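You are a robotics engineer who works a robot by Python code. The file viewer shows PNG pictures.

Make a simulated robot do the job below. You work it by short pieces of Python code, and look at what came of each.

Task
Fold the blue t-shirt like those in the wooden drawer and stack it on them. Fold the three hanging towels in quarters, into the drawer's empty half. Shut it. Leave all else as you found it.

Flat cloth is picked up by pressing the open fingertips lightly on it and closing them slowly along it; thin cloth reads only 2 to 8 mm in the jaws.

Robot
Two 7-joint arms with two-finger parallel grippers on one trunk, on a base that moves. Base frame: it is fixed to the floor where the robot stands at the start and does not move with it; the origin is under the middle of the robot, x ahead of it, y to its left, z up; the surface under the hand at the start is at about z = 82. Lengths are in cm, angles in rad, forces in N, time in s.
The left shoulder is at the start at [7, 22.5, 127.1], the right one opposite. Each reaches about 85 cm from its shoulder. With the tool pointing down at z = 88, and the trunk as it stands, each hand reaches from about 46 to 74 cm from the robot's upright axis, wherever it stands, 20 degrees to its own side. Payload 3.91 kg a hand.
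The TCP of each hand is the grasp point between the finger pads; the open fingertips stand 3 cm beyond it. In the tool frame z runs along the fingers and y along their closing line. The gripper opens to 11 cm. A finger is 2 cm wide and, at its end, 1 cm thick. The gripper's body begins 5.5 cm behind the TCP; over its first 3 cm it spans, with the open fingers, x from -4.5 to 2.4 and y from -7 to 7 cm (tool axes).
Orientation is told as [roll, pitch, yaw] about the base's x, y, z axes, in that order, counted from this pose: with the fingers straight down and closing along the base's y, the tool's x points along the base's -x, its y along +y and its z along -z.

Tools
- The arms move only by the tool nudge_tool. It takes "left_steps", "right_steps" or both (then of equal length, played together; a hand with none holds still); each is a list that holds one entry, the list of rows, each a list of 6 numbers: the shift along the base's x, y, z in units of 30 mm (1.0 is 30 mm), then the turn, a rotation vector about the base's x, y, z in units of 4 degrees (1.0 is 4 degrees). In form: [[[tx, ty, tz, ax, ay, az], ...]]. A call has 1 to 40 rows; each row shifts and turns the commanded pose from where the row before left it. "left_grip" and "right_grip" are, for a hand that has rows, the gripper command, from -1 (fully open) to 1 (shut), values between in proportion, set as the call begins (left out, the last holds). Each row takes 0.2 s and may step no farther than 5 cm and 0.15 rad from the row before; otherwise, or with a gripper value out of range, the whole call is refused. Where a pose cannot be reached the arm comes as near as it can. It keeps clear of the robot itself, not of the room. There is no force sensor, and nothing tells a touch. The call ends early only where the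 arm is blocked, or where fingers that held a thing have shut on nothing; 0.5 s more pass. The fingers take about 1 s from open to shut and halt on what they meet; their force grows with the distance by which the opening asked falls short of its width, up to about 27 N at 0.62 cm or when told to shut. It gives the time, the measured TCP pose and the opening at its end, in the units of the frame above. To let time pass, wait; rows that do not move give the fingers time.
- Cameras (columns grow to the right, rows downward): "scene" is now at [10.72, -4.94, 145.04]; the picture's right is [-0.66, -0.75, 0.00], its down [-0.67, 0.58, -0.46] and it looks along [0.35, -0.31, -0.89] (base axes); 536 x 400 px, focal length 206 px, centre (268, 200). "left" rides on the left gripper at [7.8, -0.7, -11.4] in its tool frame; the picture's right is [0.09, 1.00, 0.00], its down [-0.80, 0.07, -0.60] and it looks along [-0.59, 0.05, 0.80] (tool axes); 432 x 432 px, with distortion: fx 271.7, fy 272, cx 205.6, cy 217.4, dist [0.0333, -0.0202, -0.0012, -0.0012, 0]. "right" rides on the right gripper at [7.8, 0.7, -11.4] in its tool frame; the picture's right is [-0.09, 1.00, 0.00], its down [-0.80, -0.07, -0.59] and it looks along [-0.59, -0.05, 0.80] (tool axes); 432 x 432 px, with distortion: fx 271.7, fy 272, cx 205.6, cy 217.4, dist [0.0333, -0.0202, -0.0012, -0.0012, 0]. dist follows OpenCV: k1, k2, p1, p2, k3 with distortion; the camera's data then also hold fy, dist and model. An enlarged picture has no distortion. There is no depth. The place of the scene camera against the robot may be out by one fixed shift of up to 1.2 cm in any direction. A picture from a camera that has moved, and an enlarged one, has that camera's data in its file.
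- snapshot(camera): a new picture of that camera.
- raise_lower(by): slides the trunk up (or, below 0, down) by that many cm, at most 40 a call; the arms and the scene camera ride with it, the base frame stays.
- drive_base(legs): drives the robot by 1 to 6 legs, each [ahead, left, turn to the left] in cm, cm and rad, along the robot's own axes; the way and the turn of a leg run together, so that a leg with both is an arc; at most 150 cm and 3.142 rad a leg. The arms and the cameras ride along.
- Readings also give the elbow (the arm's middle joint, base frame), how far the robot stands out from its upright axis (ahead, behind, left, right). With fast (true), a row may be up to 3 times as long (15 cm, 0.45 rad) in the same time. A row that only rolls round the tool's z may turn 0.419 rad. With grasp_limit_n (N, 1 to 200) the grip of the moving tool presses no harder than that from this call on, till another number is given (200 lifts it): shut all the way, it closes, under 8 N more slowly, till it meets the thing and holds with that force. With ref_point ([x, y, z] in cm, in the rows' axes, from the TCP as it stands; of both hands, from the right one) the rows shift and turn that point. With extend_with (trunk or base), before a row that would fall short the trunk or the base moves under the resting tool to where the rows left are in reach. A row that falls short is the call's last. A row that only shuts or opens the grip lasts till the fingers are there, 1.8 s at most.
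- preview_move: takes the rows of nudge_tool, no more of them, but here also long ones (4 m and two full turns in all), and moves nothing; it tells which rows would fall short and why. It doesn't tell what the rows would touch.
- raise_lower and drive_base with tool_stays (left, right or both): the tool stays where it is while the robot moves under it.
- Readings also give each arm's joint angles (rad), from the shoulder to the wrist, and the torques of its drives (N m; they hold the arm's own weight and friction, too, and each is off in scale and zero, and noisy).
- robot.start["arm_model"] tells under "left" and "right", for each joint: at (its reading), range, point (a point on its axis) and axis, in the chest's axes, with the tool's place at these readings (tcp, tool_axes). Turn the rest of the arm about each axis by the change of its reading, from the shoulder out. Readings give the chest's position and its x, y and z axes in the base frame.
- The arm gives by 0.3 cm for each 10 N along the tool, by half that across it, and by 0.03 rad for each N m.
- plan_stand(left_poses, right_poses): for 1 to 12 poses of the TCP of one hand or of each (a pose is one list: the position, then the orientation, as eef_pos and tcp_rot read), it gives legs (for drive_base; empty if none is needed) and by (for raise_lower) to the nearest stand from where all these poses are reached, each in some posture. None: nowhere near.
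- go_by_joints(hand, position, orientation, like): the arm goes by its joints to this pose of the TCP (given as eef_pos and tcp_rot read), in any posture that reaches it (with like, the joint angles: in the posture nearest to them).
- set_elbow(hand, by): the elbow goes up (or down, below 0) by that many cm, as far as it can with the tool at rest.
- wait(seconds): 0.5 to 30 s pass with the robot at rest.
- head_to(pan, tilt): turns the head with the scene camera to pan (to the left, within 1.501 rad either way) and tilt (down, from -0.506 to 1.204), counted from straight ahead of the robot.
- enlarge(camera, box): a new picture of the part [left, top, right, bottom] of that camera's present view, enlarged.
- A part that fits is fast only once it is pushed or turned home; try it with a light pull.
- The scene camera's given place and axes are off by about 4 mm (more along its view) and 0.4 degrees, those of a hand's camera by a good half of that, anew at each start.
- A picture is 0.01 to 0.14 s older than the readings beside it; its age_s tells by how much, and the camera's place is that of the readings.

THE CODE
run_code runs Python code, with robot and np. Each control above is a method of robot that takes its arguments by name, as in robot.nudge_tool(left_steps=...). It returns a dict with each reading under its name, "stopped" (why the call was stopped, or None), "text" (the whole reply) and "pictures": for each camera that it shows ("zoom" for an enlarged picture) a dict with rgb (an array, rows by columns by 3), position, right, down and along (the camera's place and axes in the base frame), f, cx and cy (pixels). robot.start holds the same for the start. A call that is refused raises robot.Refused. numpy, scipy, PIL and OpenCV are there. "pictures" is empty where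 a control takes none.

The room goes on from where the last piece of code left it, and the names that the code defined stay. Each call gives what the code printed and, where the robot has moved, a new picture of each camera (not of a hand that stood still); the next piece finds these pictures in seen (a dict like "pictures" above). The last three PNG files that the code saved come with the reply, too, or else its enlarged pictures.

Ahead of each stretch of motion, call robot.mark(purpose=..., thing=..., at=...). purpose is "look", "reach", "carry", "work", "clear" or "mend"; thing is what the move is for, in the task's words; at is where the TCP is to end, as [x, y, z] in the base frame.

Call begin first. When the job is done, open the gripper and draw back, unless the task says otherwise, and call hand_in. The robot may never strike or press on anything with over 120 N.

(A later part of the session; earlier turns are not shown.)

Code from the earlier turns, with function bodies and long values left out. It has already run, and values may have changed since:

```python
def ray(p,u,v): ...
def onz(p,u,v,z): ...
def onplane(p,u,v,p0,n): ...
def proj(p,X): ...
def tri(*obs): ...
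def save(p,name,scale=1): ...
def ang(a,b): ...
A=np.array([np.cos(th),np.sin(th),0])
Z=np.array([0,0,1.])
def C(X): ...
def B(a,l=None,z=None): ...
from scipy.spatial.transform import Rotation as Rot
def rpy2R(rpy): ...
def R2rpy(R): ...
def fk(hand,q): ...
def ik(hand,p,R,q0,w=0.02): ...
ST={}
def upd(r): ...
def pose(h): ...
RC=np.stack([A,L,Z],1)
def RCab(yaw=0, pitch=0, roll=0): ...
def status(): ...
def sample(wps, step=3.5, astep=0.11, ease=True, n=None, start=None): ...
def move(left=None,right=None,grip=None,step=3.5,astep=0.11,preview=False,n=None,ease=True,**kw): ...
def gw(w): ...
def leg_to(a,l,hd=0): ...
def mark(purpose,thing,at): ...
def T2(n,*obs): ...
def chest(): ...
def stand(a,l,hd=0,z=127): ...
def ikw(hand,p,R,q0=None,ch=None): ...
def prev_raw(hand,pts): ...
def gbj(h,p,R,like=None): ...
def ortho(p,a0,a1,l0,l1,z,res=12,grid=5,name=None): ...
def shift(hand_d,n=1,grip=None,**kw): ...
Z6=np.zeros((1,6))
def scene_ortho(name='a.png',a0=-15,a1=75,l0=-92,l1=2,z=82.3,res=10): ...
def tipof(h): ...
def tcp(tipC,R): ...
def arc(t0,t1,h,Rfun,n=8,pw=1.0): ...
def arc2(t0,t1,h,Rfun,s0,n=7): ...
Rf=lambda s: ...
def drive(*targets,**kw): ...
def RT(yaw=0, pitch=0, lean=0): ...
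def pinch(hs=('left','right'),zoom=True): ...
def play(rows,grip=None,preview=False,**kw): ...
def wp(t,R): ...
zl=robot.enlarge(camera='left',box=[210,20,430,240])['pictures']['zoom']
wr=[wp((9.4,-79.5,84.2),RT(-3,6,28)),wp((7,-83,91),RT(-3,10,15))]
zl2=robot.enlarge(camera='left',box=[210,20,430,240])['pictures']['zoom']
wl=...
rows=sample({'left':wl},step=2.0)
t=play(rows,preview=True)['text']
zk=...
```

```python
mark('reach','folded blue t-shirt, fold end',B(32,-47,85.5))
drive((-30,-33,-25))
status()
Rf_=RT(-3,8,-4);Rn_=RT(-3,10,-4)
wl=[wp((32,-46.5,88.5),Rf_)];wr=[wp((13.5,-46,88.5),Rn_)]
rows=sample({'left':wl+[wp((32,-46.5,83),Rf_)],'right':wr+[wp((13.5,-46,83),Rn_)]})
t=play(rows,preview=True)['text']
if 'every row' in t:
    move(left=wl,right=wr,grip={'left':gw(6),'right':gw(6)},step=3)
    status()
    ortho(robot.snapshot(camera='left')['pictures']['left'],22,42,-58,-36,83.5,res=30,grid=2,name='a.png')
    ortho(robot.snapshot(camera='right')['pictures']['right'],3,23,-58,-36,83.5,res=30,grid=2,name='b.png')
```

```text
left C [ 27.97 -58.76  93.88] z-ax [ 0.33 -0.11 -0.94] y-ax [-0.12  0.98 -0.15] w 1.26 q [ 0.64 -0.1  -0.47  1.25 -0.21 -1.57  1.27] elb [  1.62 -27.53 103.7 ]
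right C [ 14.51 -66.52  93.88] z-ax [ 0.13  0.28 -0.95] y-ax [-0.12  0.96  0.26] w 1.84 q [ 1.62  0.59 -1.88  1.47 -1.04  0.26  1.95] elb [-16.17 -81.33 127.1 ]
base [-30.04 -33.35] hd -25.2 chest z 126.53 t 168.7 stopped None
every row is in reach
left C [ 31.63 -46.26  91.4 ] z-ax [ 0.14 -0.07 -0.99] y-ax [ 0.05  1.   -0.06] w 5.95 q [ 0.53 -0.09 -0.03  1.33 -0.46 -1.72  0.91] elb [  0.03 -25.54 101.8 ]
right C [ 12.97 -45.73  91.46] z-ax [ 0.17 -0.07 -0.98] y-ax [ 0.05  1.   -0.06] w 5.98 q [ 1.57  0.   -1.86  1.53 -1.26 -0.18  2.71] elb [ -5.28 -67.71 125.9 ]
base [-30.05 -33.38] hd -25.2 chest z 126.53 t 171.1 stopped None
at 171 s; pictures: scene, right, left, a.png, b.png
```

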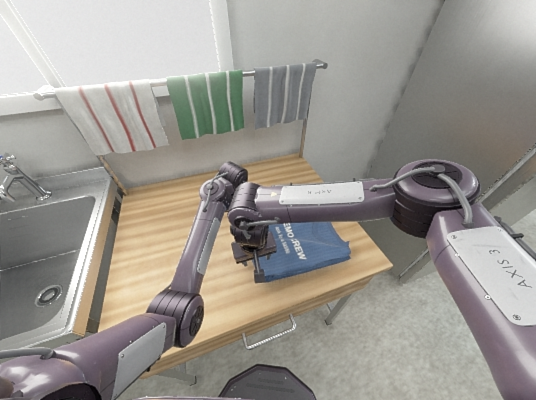

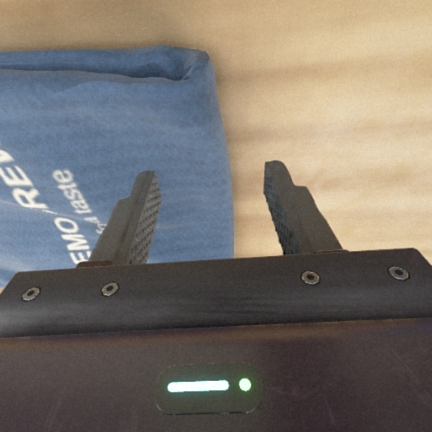

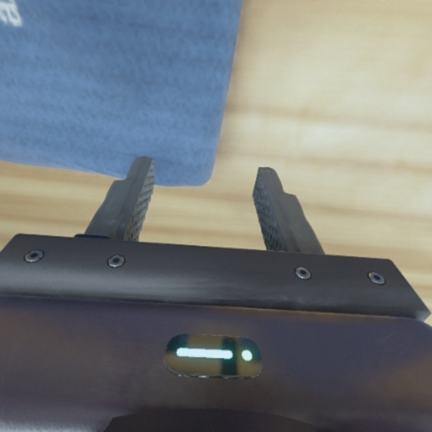

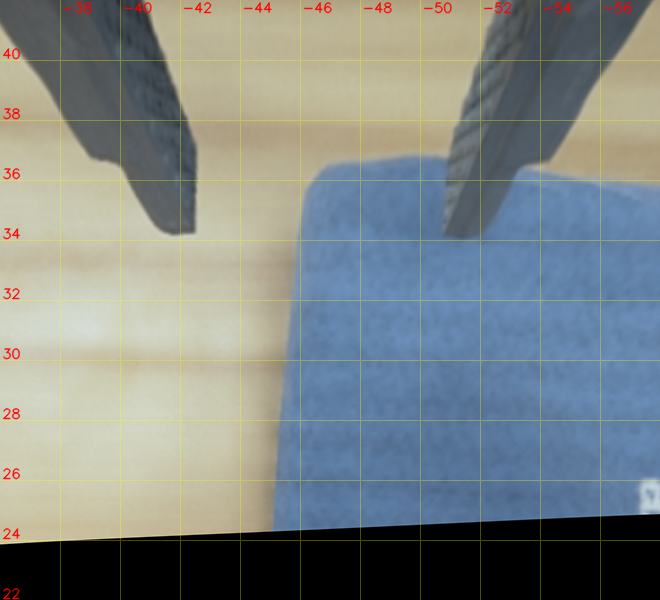

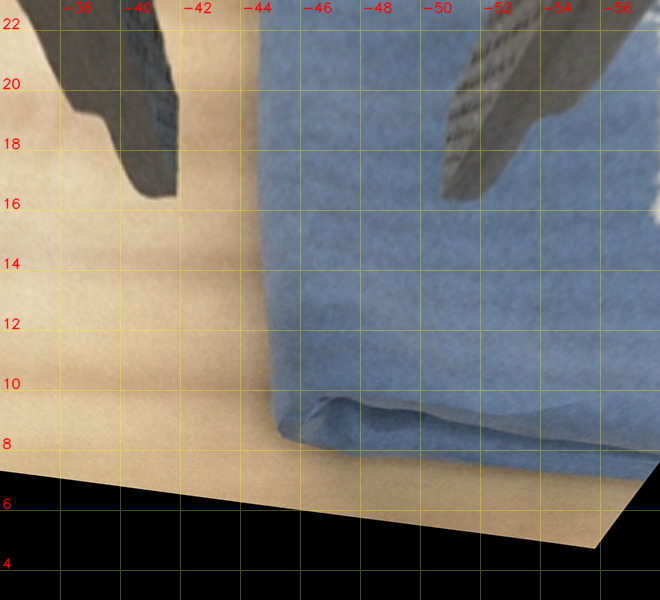

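```python
Rf_=RT(-3,5,-6);Rn_=RT(0,7,-6)
wl=[wp((32,-46.7,85),Rf_),wp((32,-46.7,82.9),Rf_)];wr=[wp((13.3,-45.8,85),Rn_),wp((13.3,-45.8,82.9),Rn_)]
move(left=wl,right=wr,grip={'left':gw(5.4),'right':gw(5.4)},step=1.5)
status();print(tipof('left'),tipof('right'))
a=robot.enlarge(camera='left',box=[110,80,310,280])['pictures']['zoom'];save(a,'a.png',1.5)
a=robot.enlarge(camera='right',box=[110,80,310,280])['pictures']['zoom'];save(a,'b.png',1.5)
```

```text
left C [ 31.72 -46.39  85.96] z-ax [ 0.08 -0.11 -0.99] y-ax [ 0.05  0.99 -0.1 ] w 5.37 q [ 0.52 -0.08 -0.01  1.19 -0.44 -1.59  0.88] elb [  0.02 -25.09 101.6 ]
right C [ 12.96 -45.45  85.84] z-ax [ 0.12 -0.11 -0.99] y-ax [ 0.    0.99 -0.11] w 5.37 q [ 1.47 -0.09 -1.94  1.37 -1.23 -0.2   2.6 ] elb [ -4.61 -64.92 122.8 ]
base [-30.04 -33.37] hd -25.2 chest z 126.53 t 172.6 stopped None
[ 31.97 -46.71  82.99] [ 13.34 -45.78  82.88]
at 173 s; pictures: scene, right, left, a.png, b.png
```

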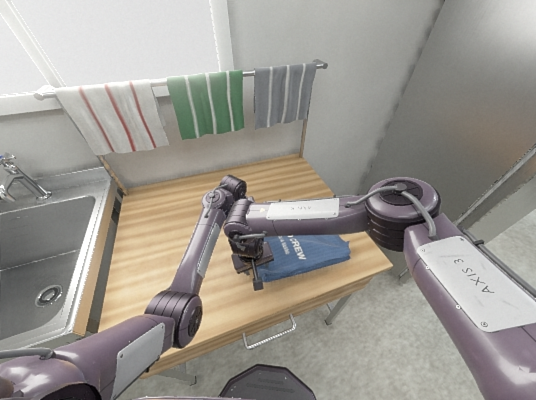

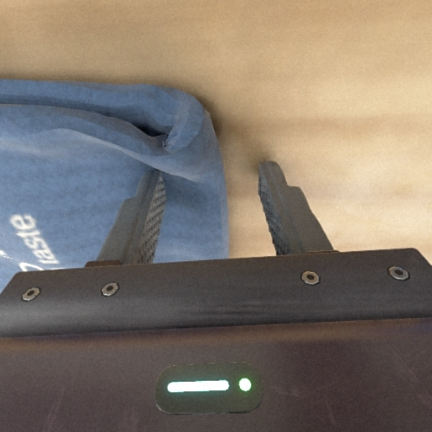

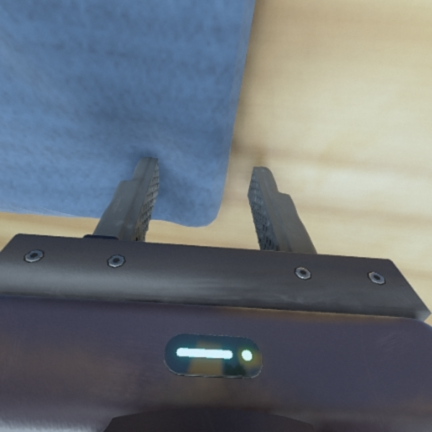

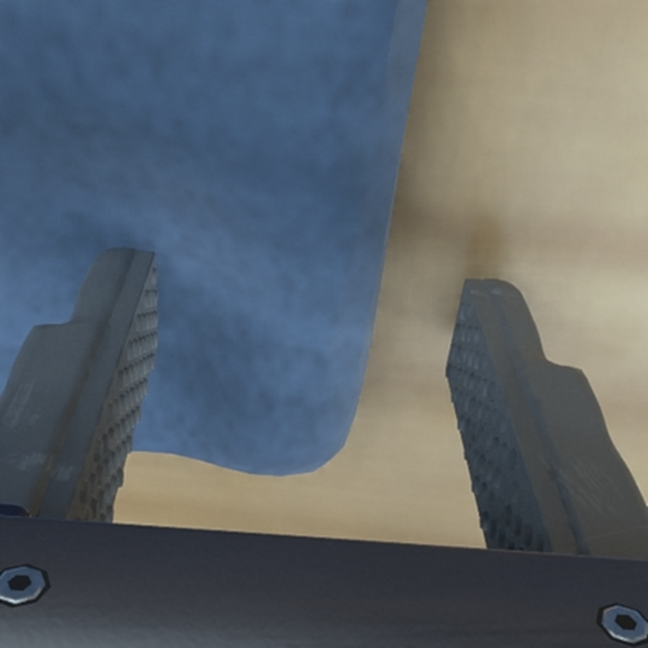

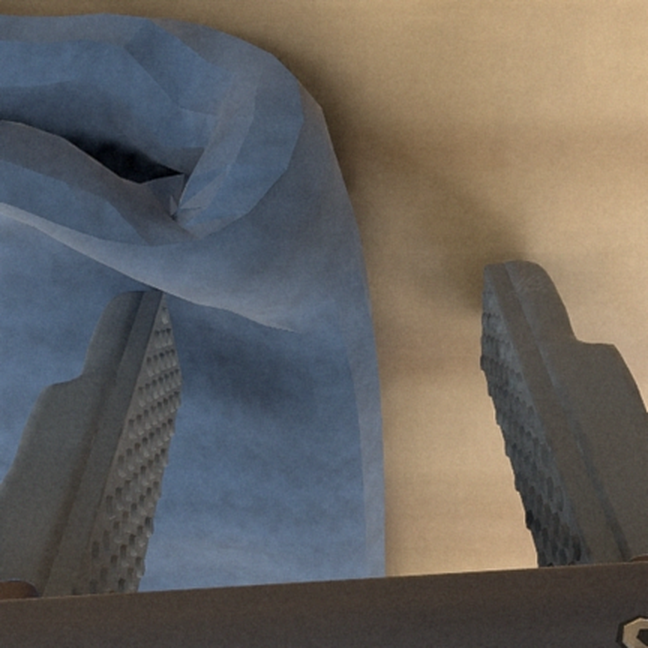

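```python
shift({'left':-0.45*Z,'right':-0.4*Z})
print(tipof('left'),tipof('right'))
pinch()
```

```text
[ 31.99 -46.74  82.67] [ 13.3  -45.77  82.67]
left C [ 31.71 -46.43  85.8 ] z-ax [ 0.09 -0.11 -0.99] y-ax [ 0.05  0.99 -0.11] w 0.88 q [ 0.52 -0.08 -0.01  1.19 -0.43 -1.58  0.87] elb [ -0.07 -25.05 101.6 ]
right C [ 13.   -45.44  85.77] z-ax [ 0.13 -0.11 -0.99] y-ax [ 0.    0.99 -0.11] w 1.7 q [ 1.46 -0.09 -1.94  1.36 -1.23 -0.2   2.6 ] elb [ -4.61 -64.92 122.6 ]
base [-30.04 -33.37] hd -25.2 chest z 126.53 t 177.6 stopped None
at 178 s; pictures: scene, right, left, a.png, b.png
```

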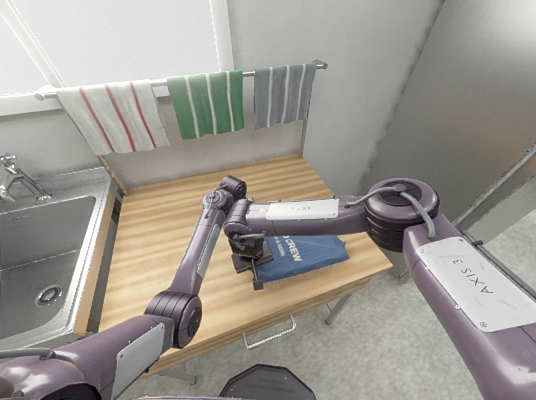

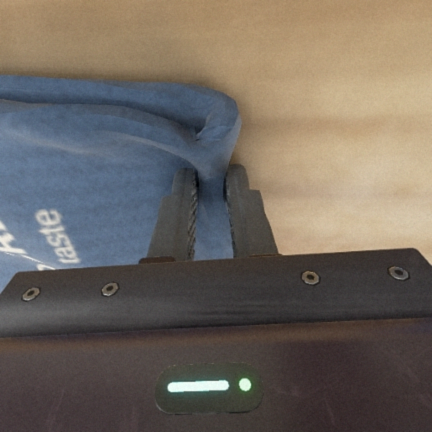

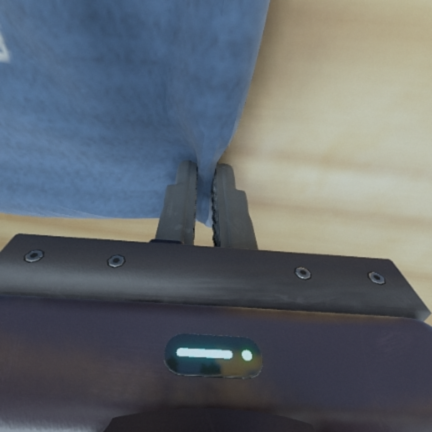

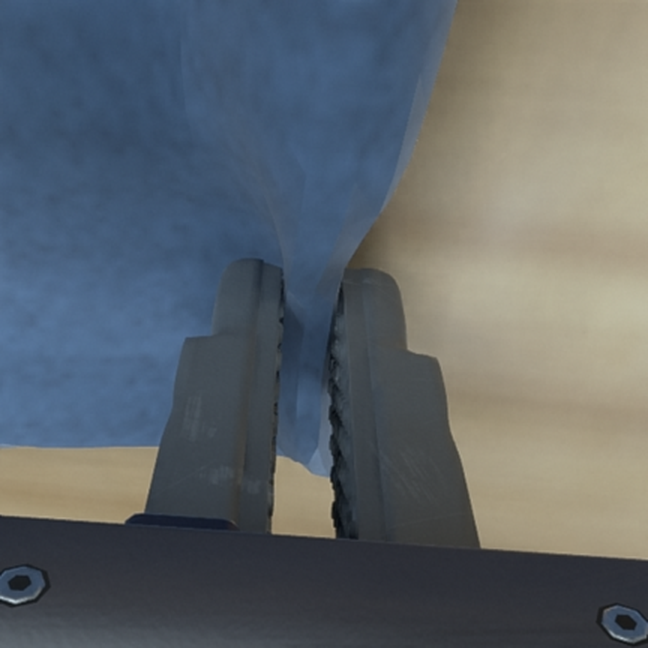

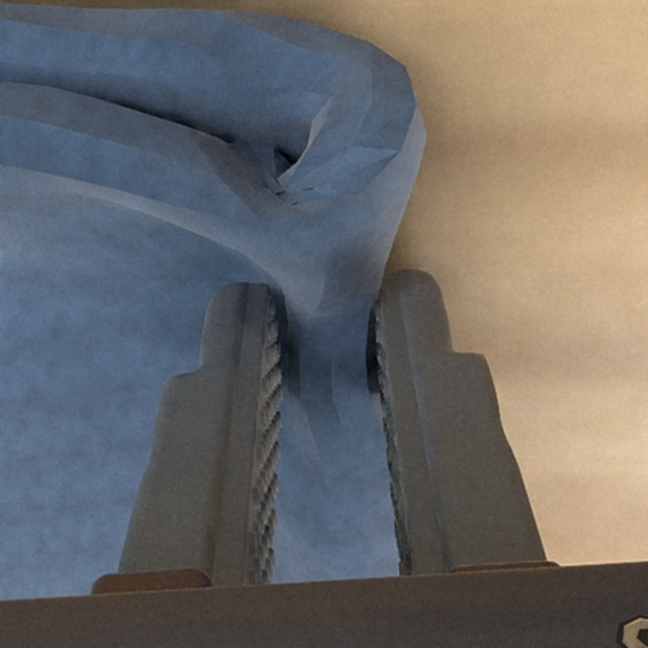

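```python
play({'left':Z6,'right':Z6},grip={'left':1,'right':1},grasp_limit_n=16)
print(ST['left_width'],ST['right_width'])
tl=tipof('left');tr=tipof('right')
N0=(tl+tr)[:2]/2;d=(tl-tr)[:2];half=np.linalg.norm(d)/2;h0=np.degrees(np.arctan2(d[1],d[0]))+90
uvec=lambda h:np.array([np.cos(np.radians(h)),np.sin(np.radians(h))])
P0=N0-20*uvec(h0);P1=np.array([23,-58.]);print(N0,h0,half,P0)
wl=[];wr=[]
for s in (0.03,0.12,0.25,0.4,0.55,0.7,0.85,1):
    h=h0+(180-h0)*s;P=P0+(P1-P0)*min(1,s/0.6)**0.9;N=P+20*uvec(h);z=83.9
    y=h-90
    Rl=RC@Rot.from_euler('z',y,degrees=True).as_matrix()@RC.T@RT(0,5*(1-s),-6*(1-s));Rr=RC@Rot.from_euler('z',y,degrees=True).as_matrix()@RC.T@RT(3*(1-s),7*(1-s),-6*(1-s))
    wl.append(wp((*(N+half*uvec(y)),z),Rl));wr.append(wp((*(N-half*uvec(y)),z),Rr))
rows=sample({'left':wl,'right':wr},step=2.0,astep=0.08)
print(len(rows['left']))
t=play(rows,preview=True)['text']
if 'every row' in t:
    mark('carry','folded blue t-shirt, turn it to face the drawer',wl[-1][0])
    play(rows);status()
    zz=scene_ortho('b.png',a0=-8,a1=50,l1=-25,res=14,z=83.5)
```

```text
0.68 0.88
[ 22.71 -46.29] 87.25155735800071 9.298518452998987 [ 21.75 -66.27]
24
every row is in reach
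left C [  3.02 -48.64  86.56] z-ax [-0.    0.01 -1.  ] y-ax [-1.  0.  0.] w 0.65 q [ 0.04  0.05 -0.73  1.89  0.2  -1.89  2.55] elb [-11.55 -16.86  96.5 ]
right C [  2.89 -67.38  86.39] z-ax [-0.01 -0.   -1.  ] y-ax [-1.    0.    0.01] w 0.65 q [ 1.67  0.61 -2.16  1.77 -1.03 -0.03  0.7 ] elb [-16.79 -81.7  127.8 ]
base [-30.05 -33.38] hd -25.2 chest z 126.47 t 188.7 stopped None
at 189 s; pictures: scene, right, left, b.png
```

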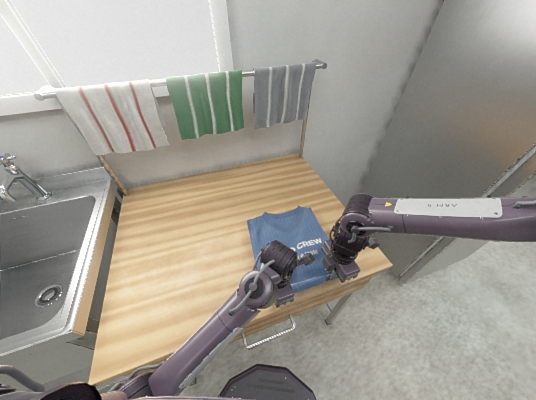

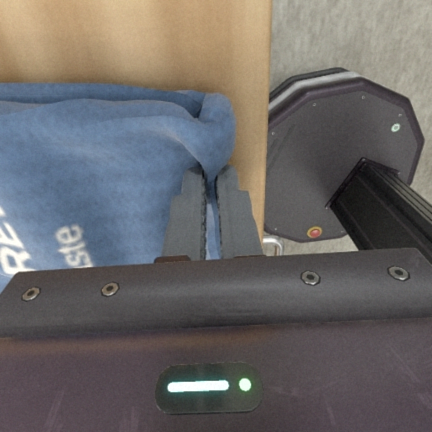

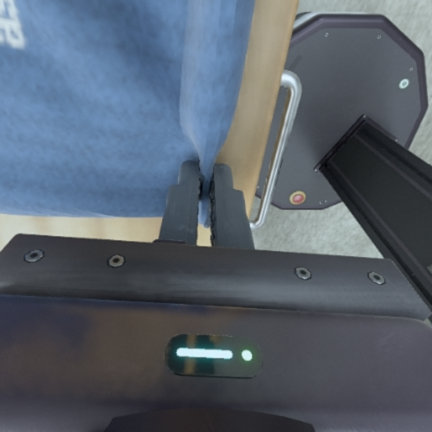

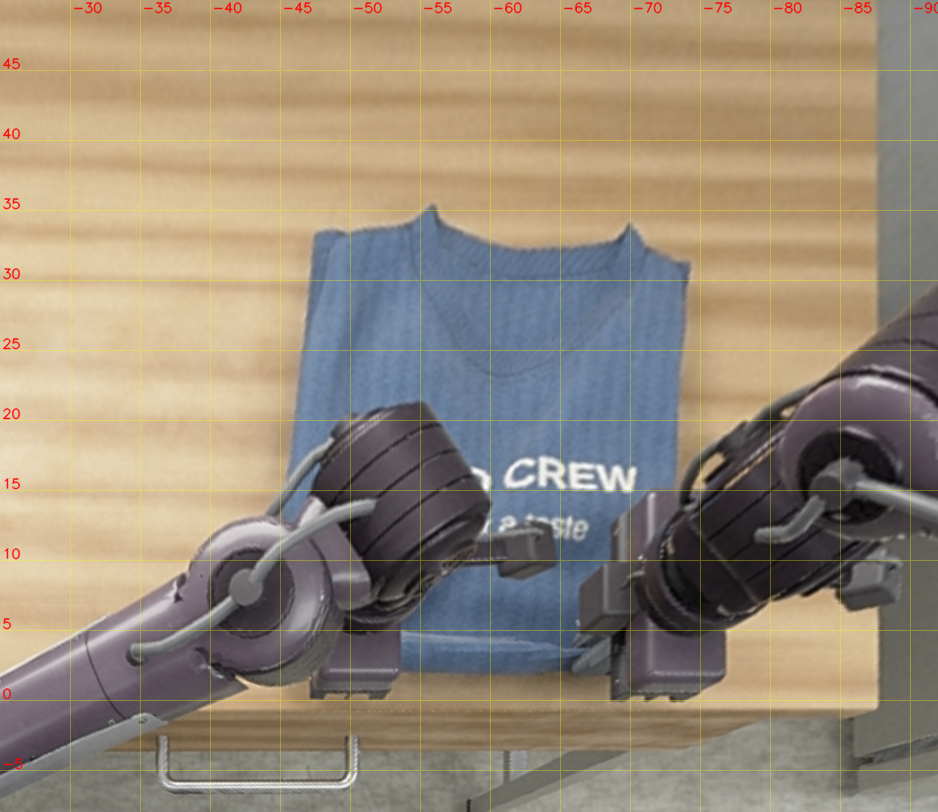

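```python
mark('clear','folded blue t-shirt',B(2,-48,94))
play({'left':Z6,'right':Z6},grip={'left':gw(2.2),'right':gw(2.2)})
pl_,Rl=pose('left');pr_,Rr=pose('right')
move(left=[(pl_+4*Z,None),(B(2,-42,93),RCab(0,20,-90))],right=[(pr_+4*Z,None),(B(3,-67,93),None)],grip={'left':gw(4.5),'right':gw(4.5)},step=3)
mark('reach','wooden drawer handle',B(-4.8,-41.5,72.5))
drive((-54,-58,0))
status()
Rh=RCab(0,65,-90);zt=Rh[:,2];gH=B(-4.7,-41.5,72.5)
play(sample({'left':[(gH-8*zt,Rh),(gH,Rh),(gH-41*A,Rh)]},step=4),preview=True)
zz=scene_ortho('b.png',a0=-8,a1=50,l1=-25,res=14,z=83.5)
```

```text
left C [-21.37 -51.84  92.99] z-ax [ 0.31  0.14 -0.94] y-ax [-0.85 -0.41 -0.34] w 4.45 q [ 0.16  0.46 -1.01  2.28  0.09 -1.94  2.97] elb [-41.82 -23.49  99.4 ]
right C [ -9.63 -73.97  92.97] z-ax [-0.   -0.01 -1.  ] y-ax [-0.9  -0.44  0.  ] w 4.56 q [ 1.79  0.65 -2.09  1.88 -1.16  0.05  0.74] elb [-22.2  -96.85 131.  ]
base [-53.94 -58.1 ] hd 0.4 chest z 126.51 t 194.0 stopped None
every row is in reach
at 194 s; pictures: scene, right, left, b.png
```

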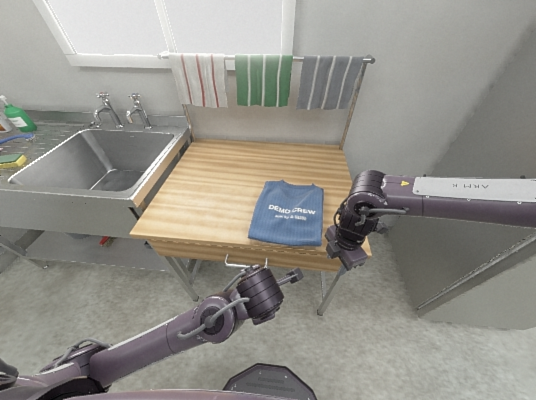

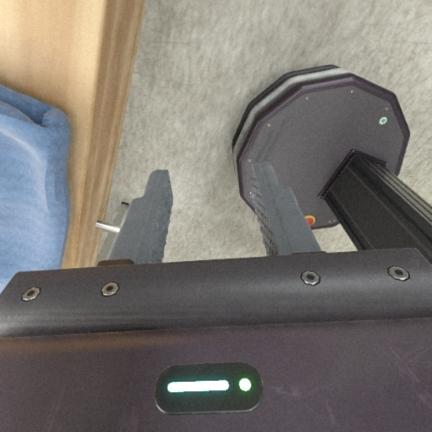

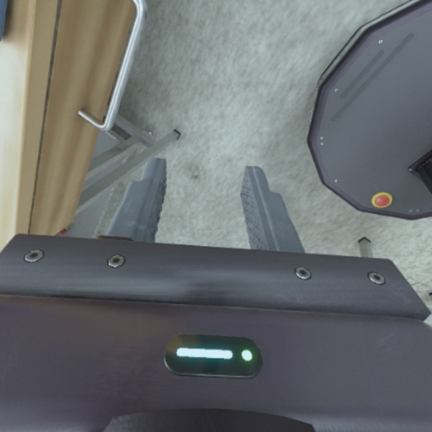

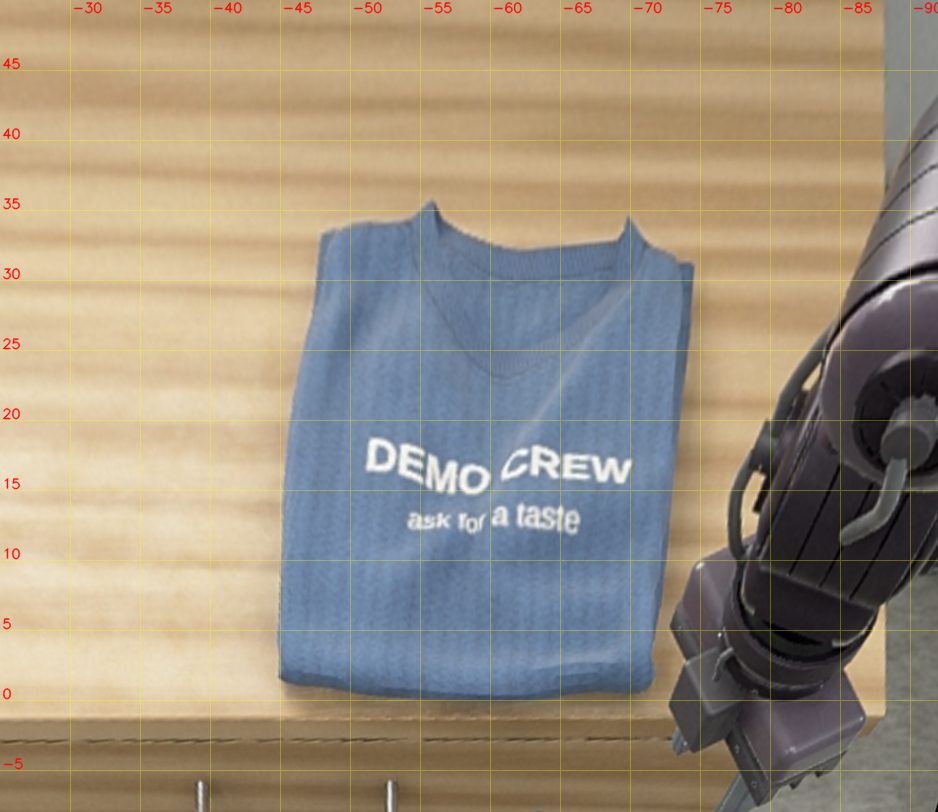

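```python
move(left=[(gH-12*zt+2*Z,RCab(0,55,-90)),(gH-6*zt,Rh),(gH,Rh)],step=3.2)
play({'left':Z6},grip={'left':1},grasp_limit_n=200)
print(ST['left_width'],C(pose('left')[0]))
mark('work','wooden drawer',gH-38*A)
move(left=[(gH-38.3*A,Rh)],step=2.6)
status();print(ST['left_joint torques'])
```

```text
1.19 [ -4.79 -41.38  72.36]
left C [-41.65 -41.49  72.81] z-ax [ 0.91  0.01 -0.41] y-ax [-0.41 -0.   -0.91] w 1.19 q [-0.54  0.54 -1.38  1.44  1.46  0.12  2.25] elb [-60.77 -21.58 103.3 ]
right C [ -9.52 -73.9   92.89] z-ax [-0.   -0.01 -1.  ] y-ax [-0.9  -0.44  0.01] w 4.56 q [ 1.79  0.65 -2.09  1.88 -1.16  0.05  0.74] elb [-22.24 -96.94 130.9 ]
base [-53.95 -58.11] hd 0.4 chest z 126.45 t 202.8 stopped None
[-15.99, 3.55, -8.4, 2.31, 0.11, -0.35, 0.0]
at 203 s; pictures: scene, left
```

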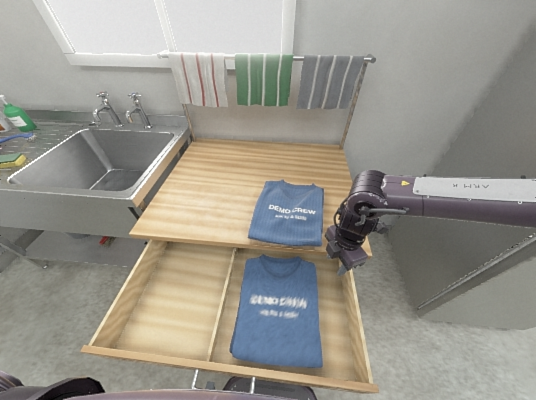

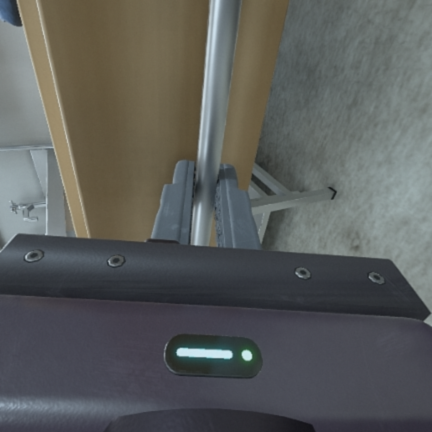

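```python
p0=C(pose('left')[0])
shift({'left':-2*A},n=3)
p1=C(pose('left')[0]);print(p1-p0,ST['left_joint torques'])
if p0[0]-p1[0]>1.5:
    rows={'left':np.tile(np.concatenate([-0.6*A/3,[0,0,0]]),(4,1))}
    if 'every row' in play(rows,preview=True)['text']:
        play(rows);p2=C(pose('left')[0]);print(p2-p1,ST['left_joint torques'])
status()
zz=scene_ortho('b.png',a0=-42,a1=8,l1=0,res=11,z=71.2)
```

```text
[-1.92 -0.01  0.  ] [-16.99, 2.65, -9.08, 1.09, 0.05, -0.34, -0.03]
left hand would fall short: row 3, 4 (row 3: the arm would meet the robot's body; short by 0.4 cm and 0.0 rad; no clear posture reaches the last pose from here; it does with the base -10.0 cm ahead and 0.0 to the left; it does with the tool turned by [-0.052, 0.105, -0.244] rad about the base axes; with extend_with the robot looks for a place from which the rows are in reach)
left C [-43.58 -41.5   72.81] z-ax [ 0.91  0.01 -0.41] y-ax [-0.41 -0.   -0.91] w 1.19 q [-0.63  0.51 -1.29  1.41  1.43  0.21  2.25] elb [-62.86 -22.46 104.3 ]
right C [ -9.55 -73.89  92.9 ] z-ax [-0.   -0.01 -1.  ] y-ax [-0.9  -0.44  0.01] w 4.56 q [ 1.79  0.65 -2.09  1.88 -1.16  0.05  0.74] elb [-22.24 -96.94 131.  ]
base [-53.94 -58.1 ] hd 0.4 chest z 126.48 t 203.8 stopped None
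at 204 s; pictures: scene, left, b.png
```

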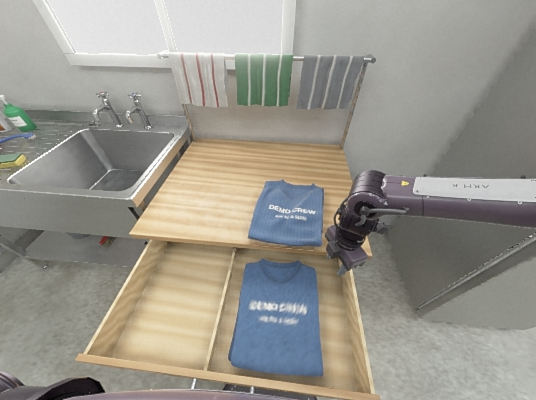

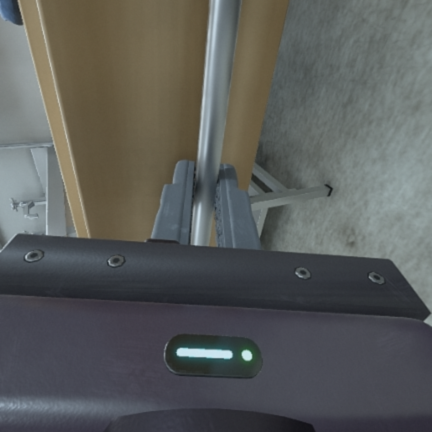

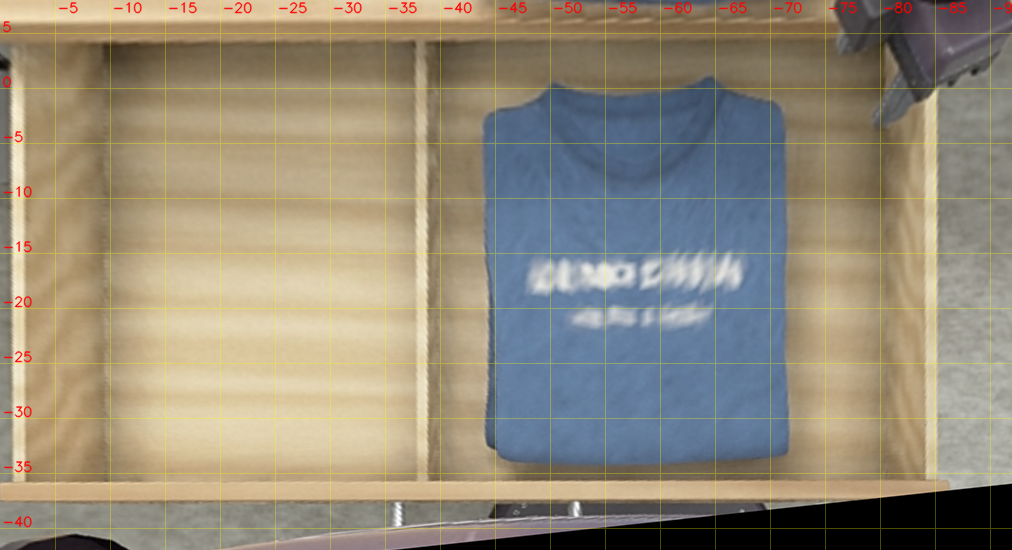

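```python
pl_,Rl=pose('left');pr_,Rr=pose('right');c=C(pl_)
Rw=RCab(-15,50,-90)
Rn=RCab(0,6,-90)
wl=[(B(c[0]-2.6,c[1]+1.8,c[2]+1.6),RCab(-12,58,-90)),(B(c[0]-3,c[1]+3,c[2]+6),Rw),(B(-38,-38,87),RCab(-8,35,-90)),(B(-15,-45,92),RCab(0,15,-90)),wp((2.0,-48.8,88),Rn)]
wr=[(pr_,Rr),(pr_,Rr),(pr_+1*A,Rr),(B(-4,-71,92.5),RCab(10,3,-90)),wp((2.0,-67.2,88),Rn)]
rows=sample({'left':wl,'right':wr},step=3.6)
t=play(rows,preview=True)['text']
if 'every row' in t:
    mark('reach','folded blue t-shirt, fold end',wl[-1][0])
    play({'left':Z6},grip={'left':gw(5.5)})
    play(rows,grip={'right':gw(5.5)});status()
    ortho(robot.snapshot(camera='left')['pictures']['left'],-6,14,-62,-40,83.5,res=30,grid=2,name='a.png')
    ortho(robot.snapshot(camera='right')['pictures']['right'],-6,14,-80,-58,83.5,res=30,grid=2,name='b.png')
```

```text
left hand would fall short: row 9, 10, 11, 12, 13, 14, 16 (row 9: joint 4 at its end (1 is at the shoulder); short by 1.5 cm and 0.035 rad; another posture of the arm reaches the last pose; with extend_with the robot looks for a place from which the rows are in reach)
at 204 s; pictures: scene
```

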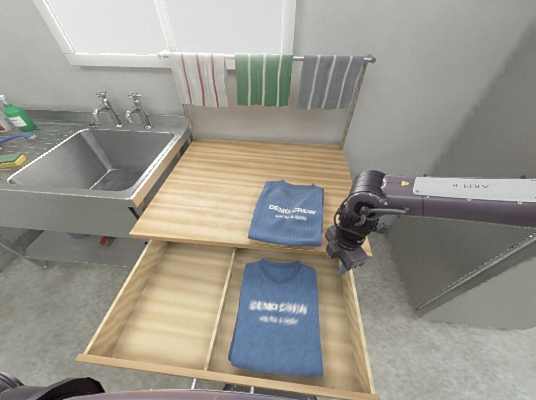

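```python
wl=[(B(c[0]-2.6,c[1]+1.8,c[2]+1.6),RCab(-12,58,-90)),(B(c[0]-3,c[1]+2.5,c[2]+7),RCab(-12,55,-90)),(B(-41,-40,85.3),RCab(-5,55,-90)),(B(-28,-43,85.5),RCab(0,50,-90)),(B(-11,-47,89),RCab(0,28,-90)),wp((2.0,-48.8,88),Rn)]
wr=[(pr_,Rr),(pr_,Rr),(pr_,Rr),(pr_+1*A,Rr),(B(-4,-71,92.5),RCab(10,3,-90)),wp((2.0,-67.2,88),Rn)]
rows=sample({'left':wl,'right':wr},step=3.6)
t=play(rows,preview=True)['text']
if 'every row' in t:
    mark('reach','folded blue t-shirt, fold end',wl[-1][0])
    play({'left':Z6},grip={'left':gw(5.5)})
    play(rows,grip={'right':gw(5.5)});status()
    ortho(robot.snapshot(camera='left')['pictures']['left'],-6,14,-62,-40,83.5,res=30,grid=2,name='a.png')
    ortho(robot.snapshot(camera='right')['pictures']['right'],-6,14,-80,-58,83.5,res=30,grid=2,name='b.png')
```

```text
every row is in reach
left C [  0.34 -48.99  90.81] z-ax [ 0.09 -0.01 -1.  ] y-ax [-1.    0.   -0.09] w 5.47 q [ 0.48  0.02 -0.59  1.47  0.85 -1.89  1.28] elb [-31.76 -35.55 100.7 ]
right C [  1.61 -67.24  91.05] z-ax [ 0.11  0.   -0.99] y-ax [-0.99 -0.   -0.11] w 5.54 q [ 1.65  0.35 -2.    1.39 -1.13  0.04  1.06] elb [-17.94 -88.47 127.9 ]
base [-53.95 -58.11] hd 0.4 chest z 126.51 t 210.9 stopped None
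at 211 s; pictures: scene, right, left, a.png, b.png
```

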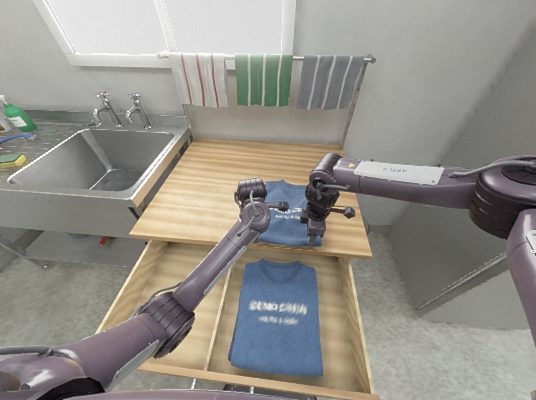

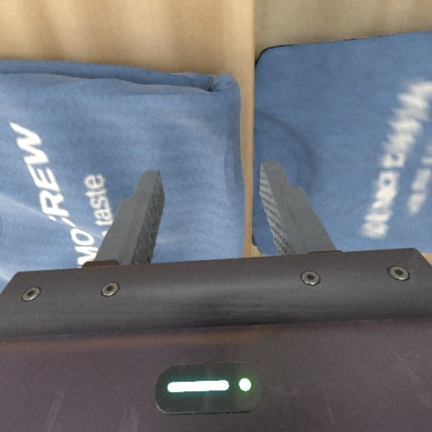

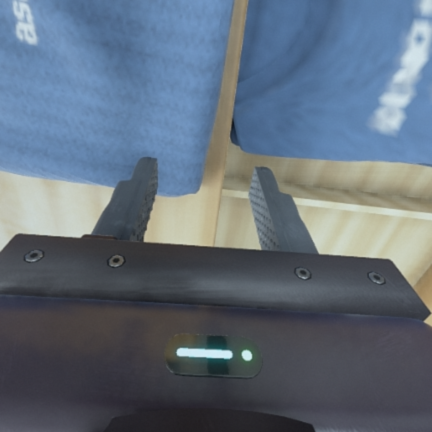

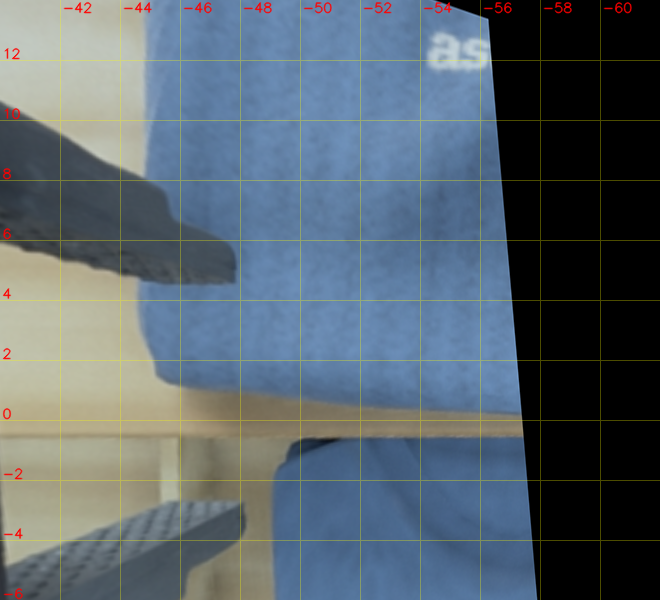

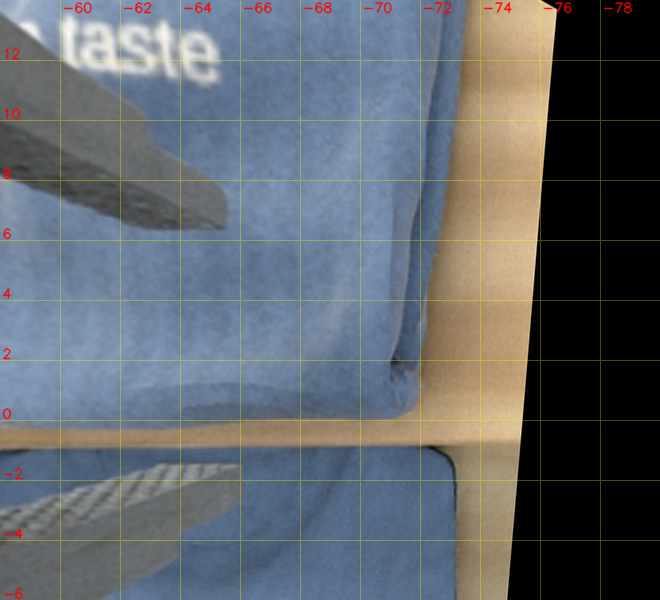

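```python
wl=[wp((1.9,-48.5,85),Rn),wp((1.9,-48.5,82.5),Rn)];wr=[wp((1.1,-68,85),Rn),wp((1.1,-68,82.5),Rn)]
move(left=wl,right=wr,step=1.6)
print(tipof('left'),tipof('right'))
pinch()
```

```text
[  1.96 -48.46  82.61] [  1.18 -67.99  82.59]
left C [  1.68 -48.51  85.78] z-ax [ 0.11 -0.   -0.99] y-ax [-0.99  0.   -0.11] w 1.29 q [ 0.43 -0.08 -0.47  1.32  0.83 -1.68  1.2 ] elb [-33.01 -38.38 100.3 ]
right C [  0.83 -67.91  85.77] z-ax [ 0.11 -0.   -0.99] y-ax [-0.99  0.01 -0.11] w 1.56 q [ 1.55  0.34 -2.04  1.34 -1.04 -0.01  1.04] elb [-17.94 -88.25 125.  ]
base [-53.95 -58.11] hd 0.4 chest z 126.56 t 216.6 stopped None
at 217 s; pictures: scene, right, left, a.png, b.png
```

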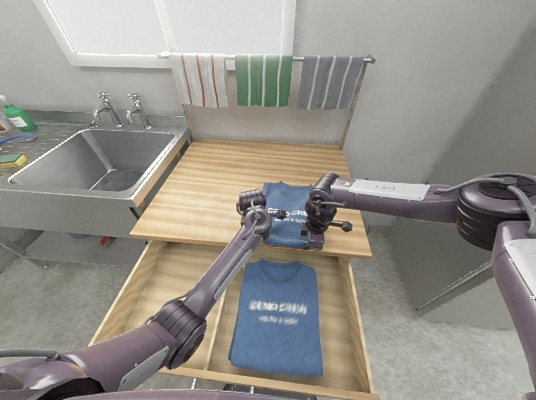

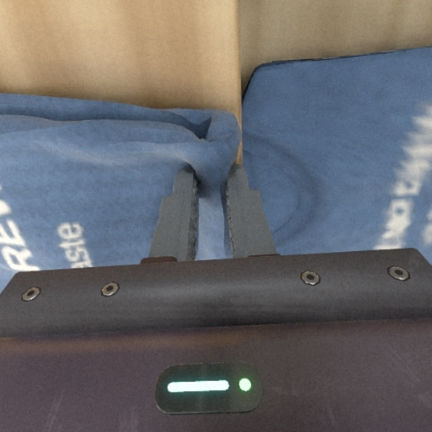

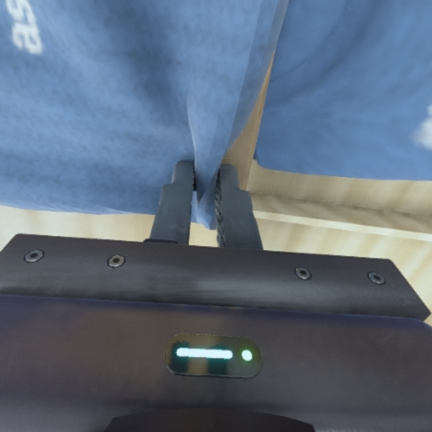

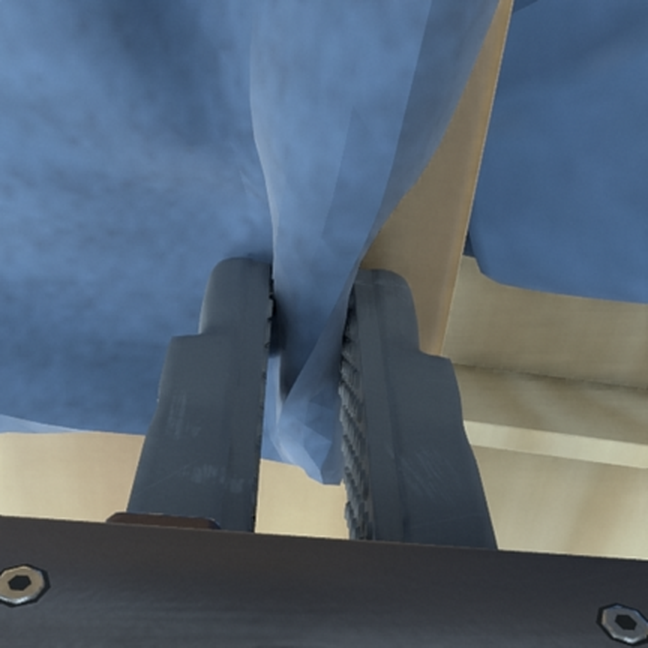

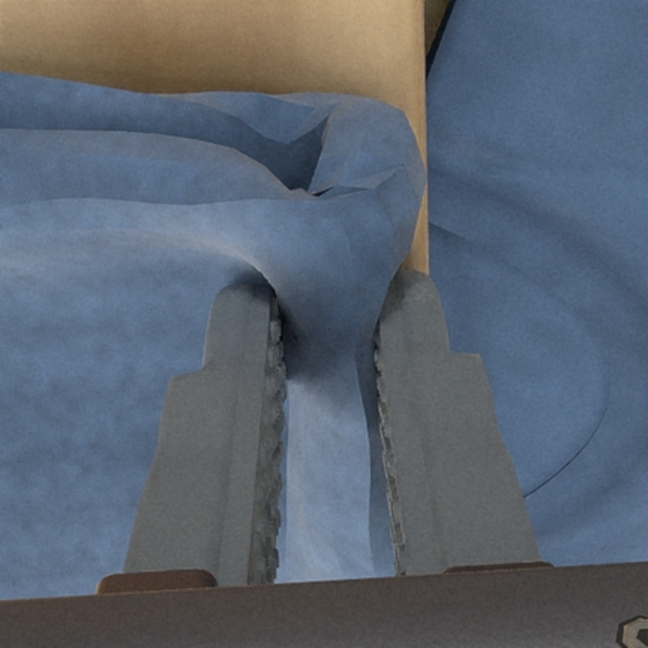

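```python
play({'left':Z6,'right':Z6},grip={'left':1,'right':1},grasp_limit_n=18)
print(ST['left_width'],ST['right_width'])
def both(a,z,pitch,da=0,lc=-57.8):
    R=RCab(0,pitch,-90);return wp((a+da,lc+9.75,z),R),wp((a-da,lc-9.75,z),R)
W_=[both(0,85.5,12,0.3,-58.1),both(-11,91.5,28,0),both(-22,84.5,22,-0.2),both(-28,78.5,12,-0.2)]
wl=[w[0] for w in W_];wr=[w[1] for w in W_];fin=both(-32.1,72.7,3,-0.2)
t=play(sample({'left':wl+[fin[0]],'right':wr+[fin[1]]},step=2.6),preview=True)['text']
if 'every row' in t:
    mark('carry','folded blue t-shirt onto the stack in the drawer',fin[0][0])
    move(left=wl,right=wr,step=2.6);status()
    a=robot.enlarge(camera='scene',box=[190,220,390,399])['pictures']['zoom'];save(a,'a.png',2)
```

```text
0.75 0.85
every row is in reach
left C [-28.78 -47.86  81.19] z-ax [ 0.2  -0.   -0.98] y-ax [-0.98  0.   -0.2 ] w 0.71 q [-0.15  0.58 -1.15  2.19  1.1  -1.45  1.69] elb [-50.37 -20.26 100.6 ]
right C [-28.53 -67.7   81.12] z-ax [ 0.21 -0.   -0.98] y-ax [-0.98 -0.   -0.21] w 0.71 q [ 1.38  0.39 -2.25  2.19 -1.06 -0.78  1.73] elb [-19.22 -89.97 119.8 ]
base [-53.95 -58.11] hd 0.4 chest z 126.51 t 223.3 stopped None
at 223 s; pictures: scene, right, left, a.png
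```

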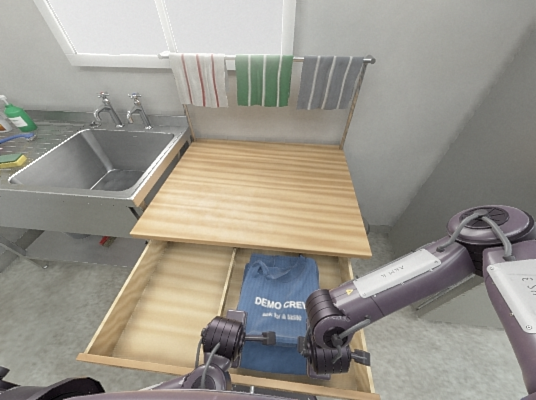

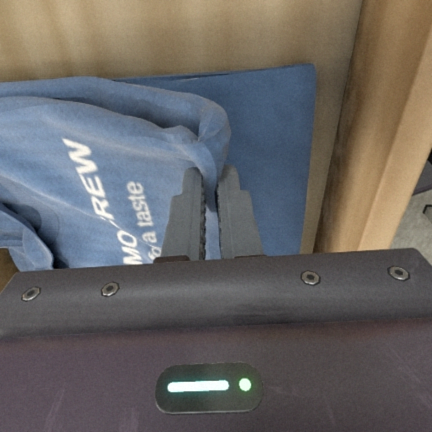

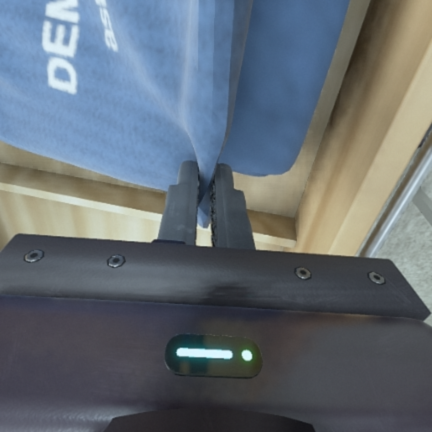

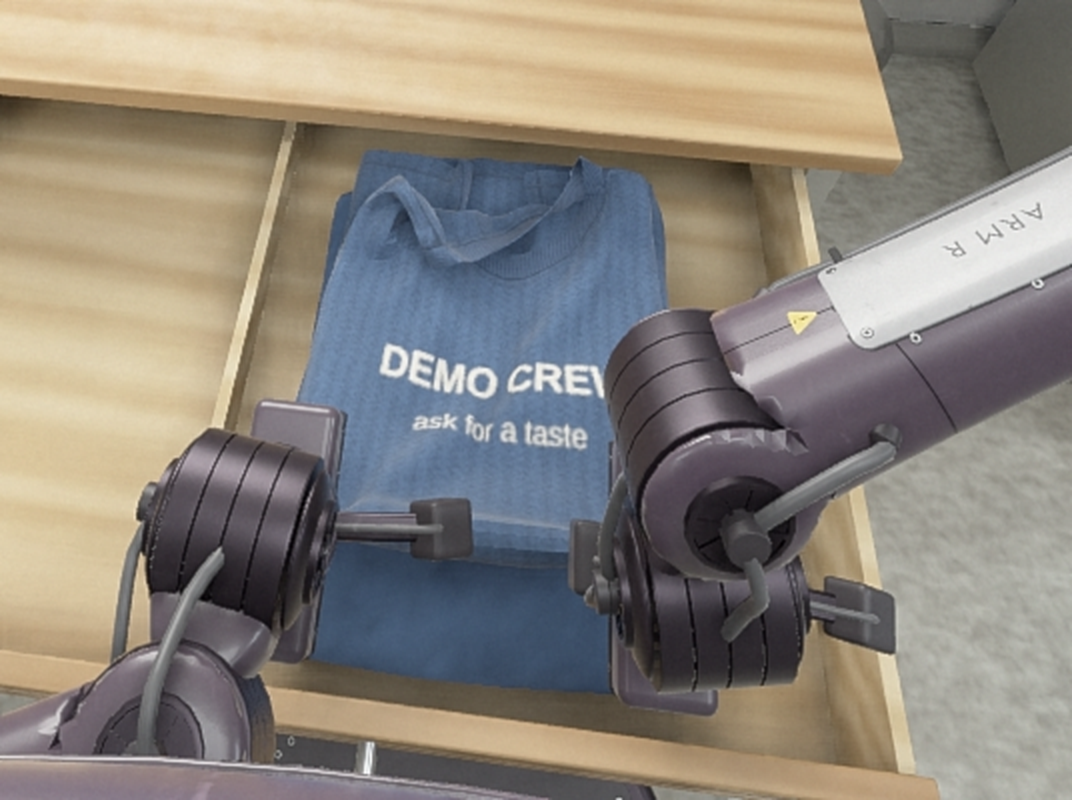

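```python
fin=both(-32.1,72.8,3,-0.2,-57.6)
m=both(-31.3,75,7,-0.2,-57.6)
rows=sample({'left':[m[0],fin[0]],'right':[m[1],fin[1]]},step=1.6)
if 'every row' in play(rows,preview=True)['text']:
    play(rows);status();print(tipof('left'),tipof('right'))
    zz=scene_ortho('b.png',a0=-42,a1=8,l1=-30,res=16,z=73)
```

```text
every row is in reach
left C [-32.5  -47.86  75.79] z-ax [ 0.05 -0.   -1.  ] y-ax [-1.   -0.   -0.05] w 0.71 q [-0.47  0.35 -0.82  2.05  0.93 -1.36  1.51] elb [-59.   -26.43 100.4 ]
right C [-32.02 -67.37  75.82] z-ax [ 0.05 -0.   -1.  ] y-ax [-1.    0.   -0.05] w 0.71 q [ 1.2   0.43 -2.23  2.04 -0.95 -0.71  1.52] elb [-21.21 -91.11 115.2 ]
base [-53.95 -58.11] hd 0.4 chest z 126.55 t 228.9 stopped None
[-32.34 -47.87  72.79] [-31.87 -67.37  72.82]
at 229 s; pictures: scene, right, left, b.png
```

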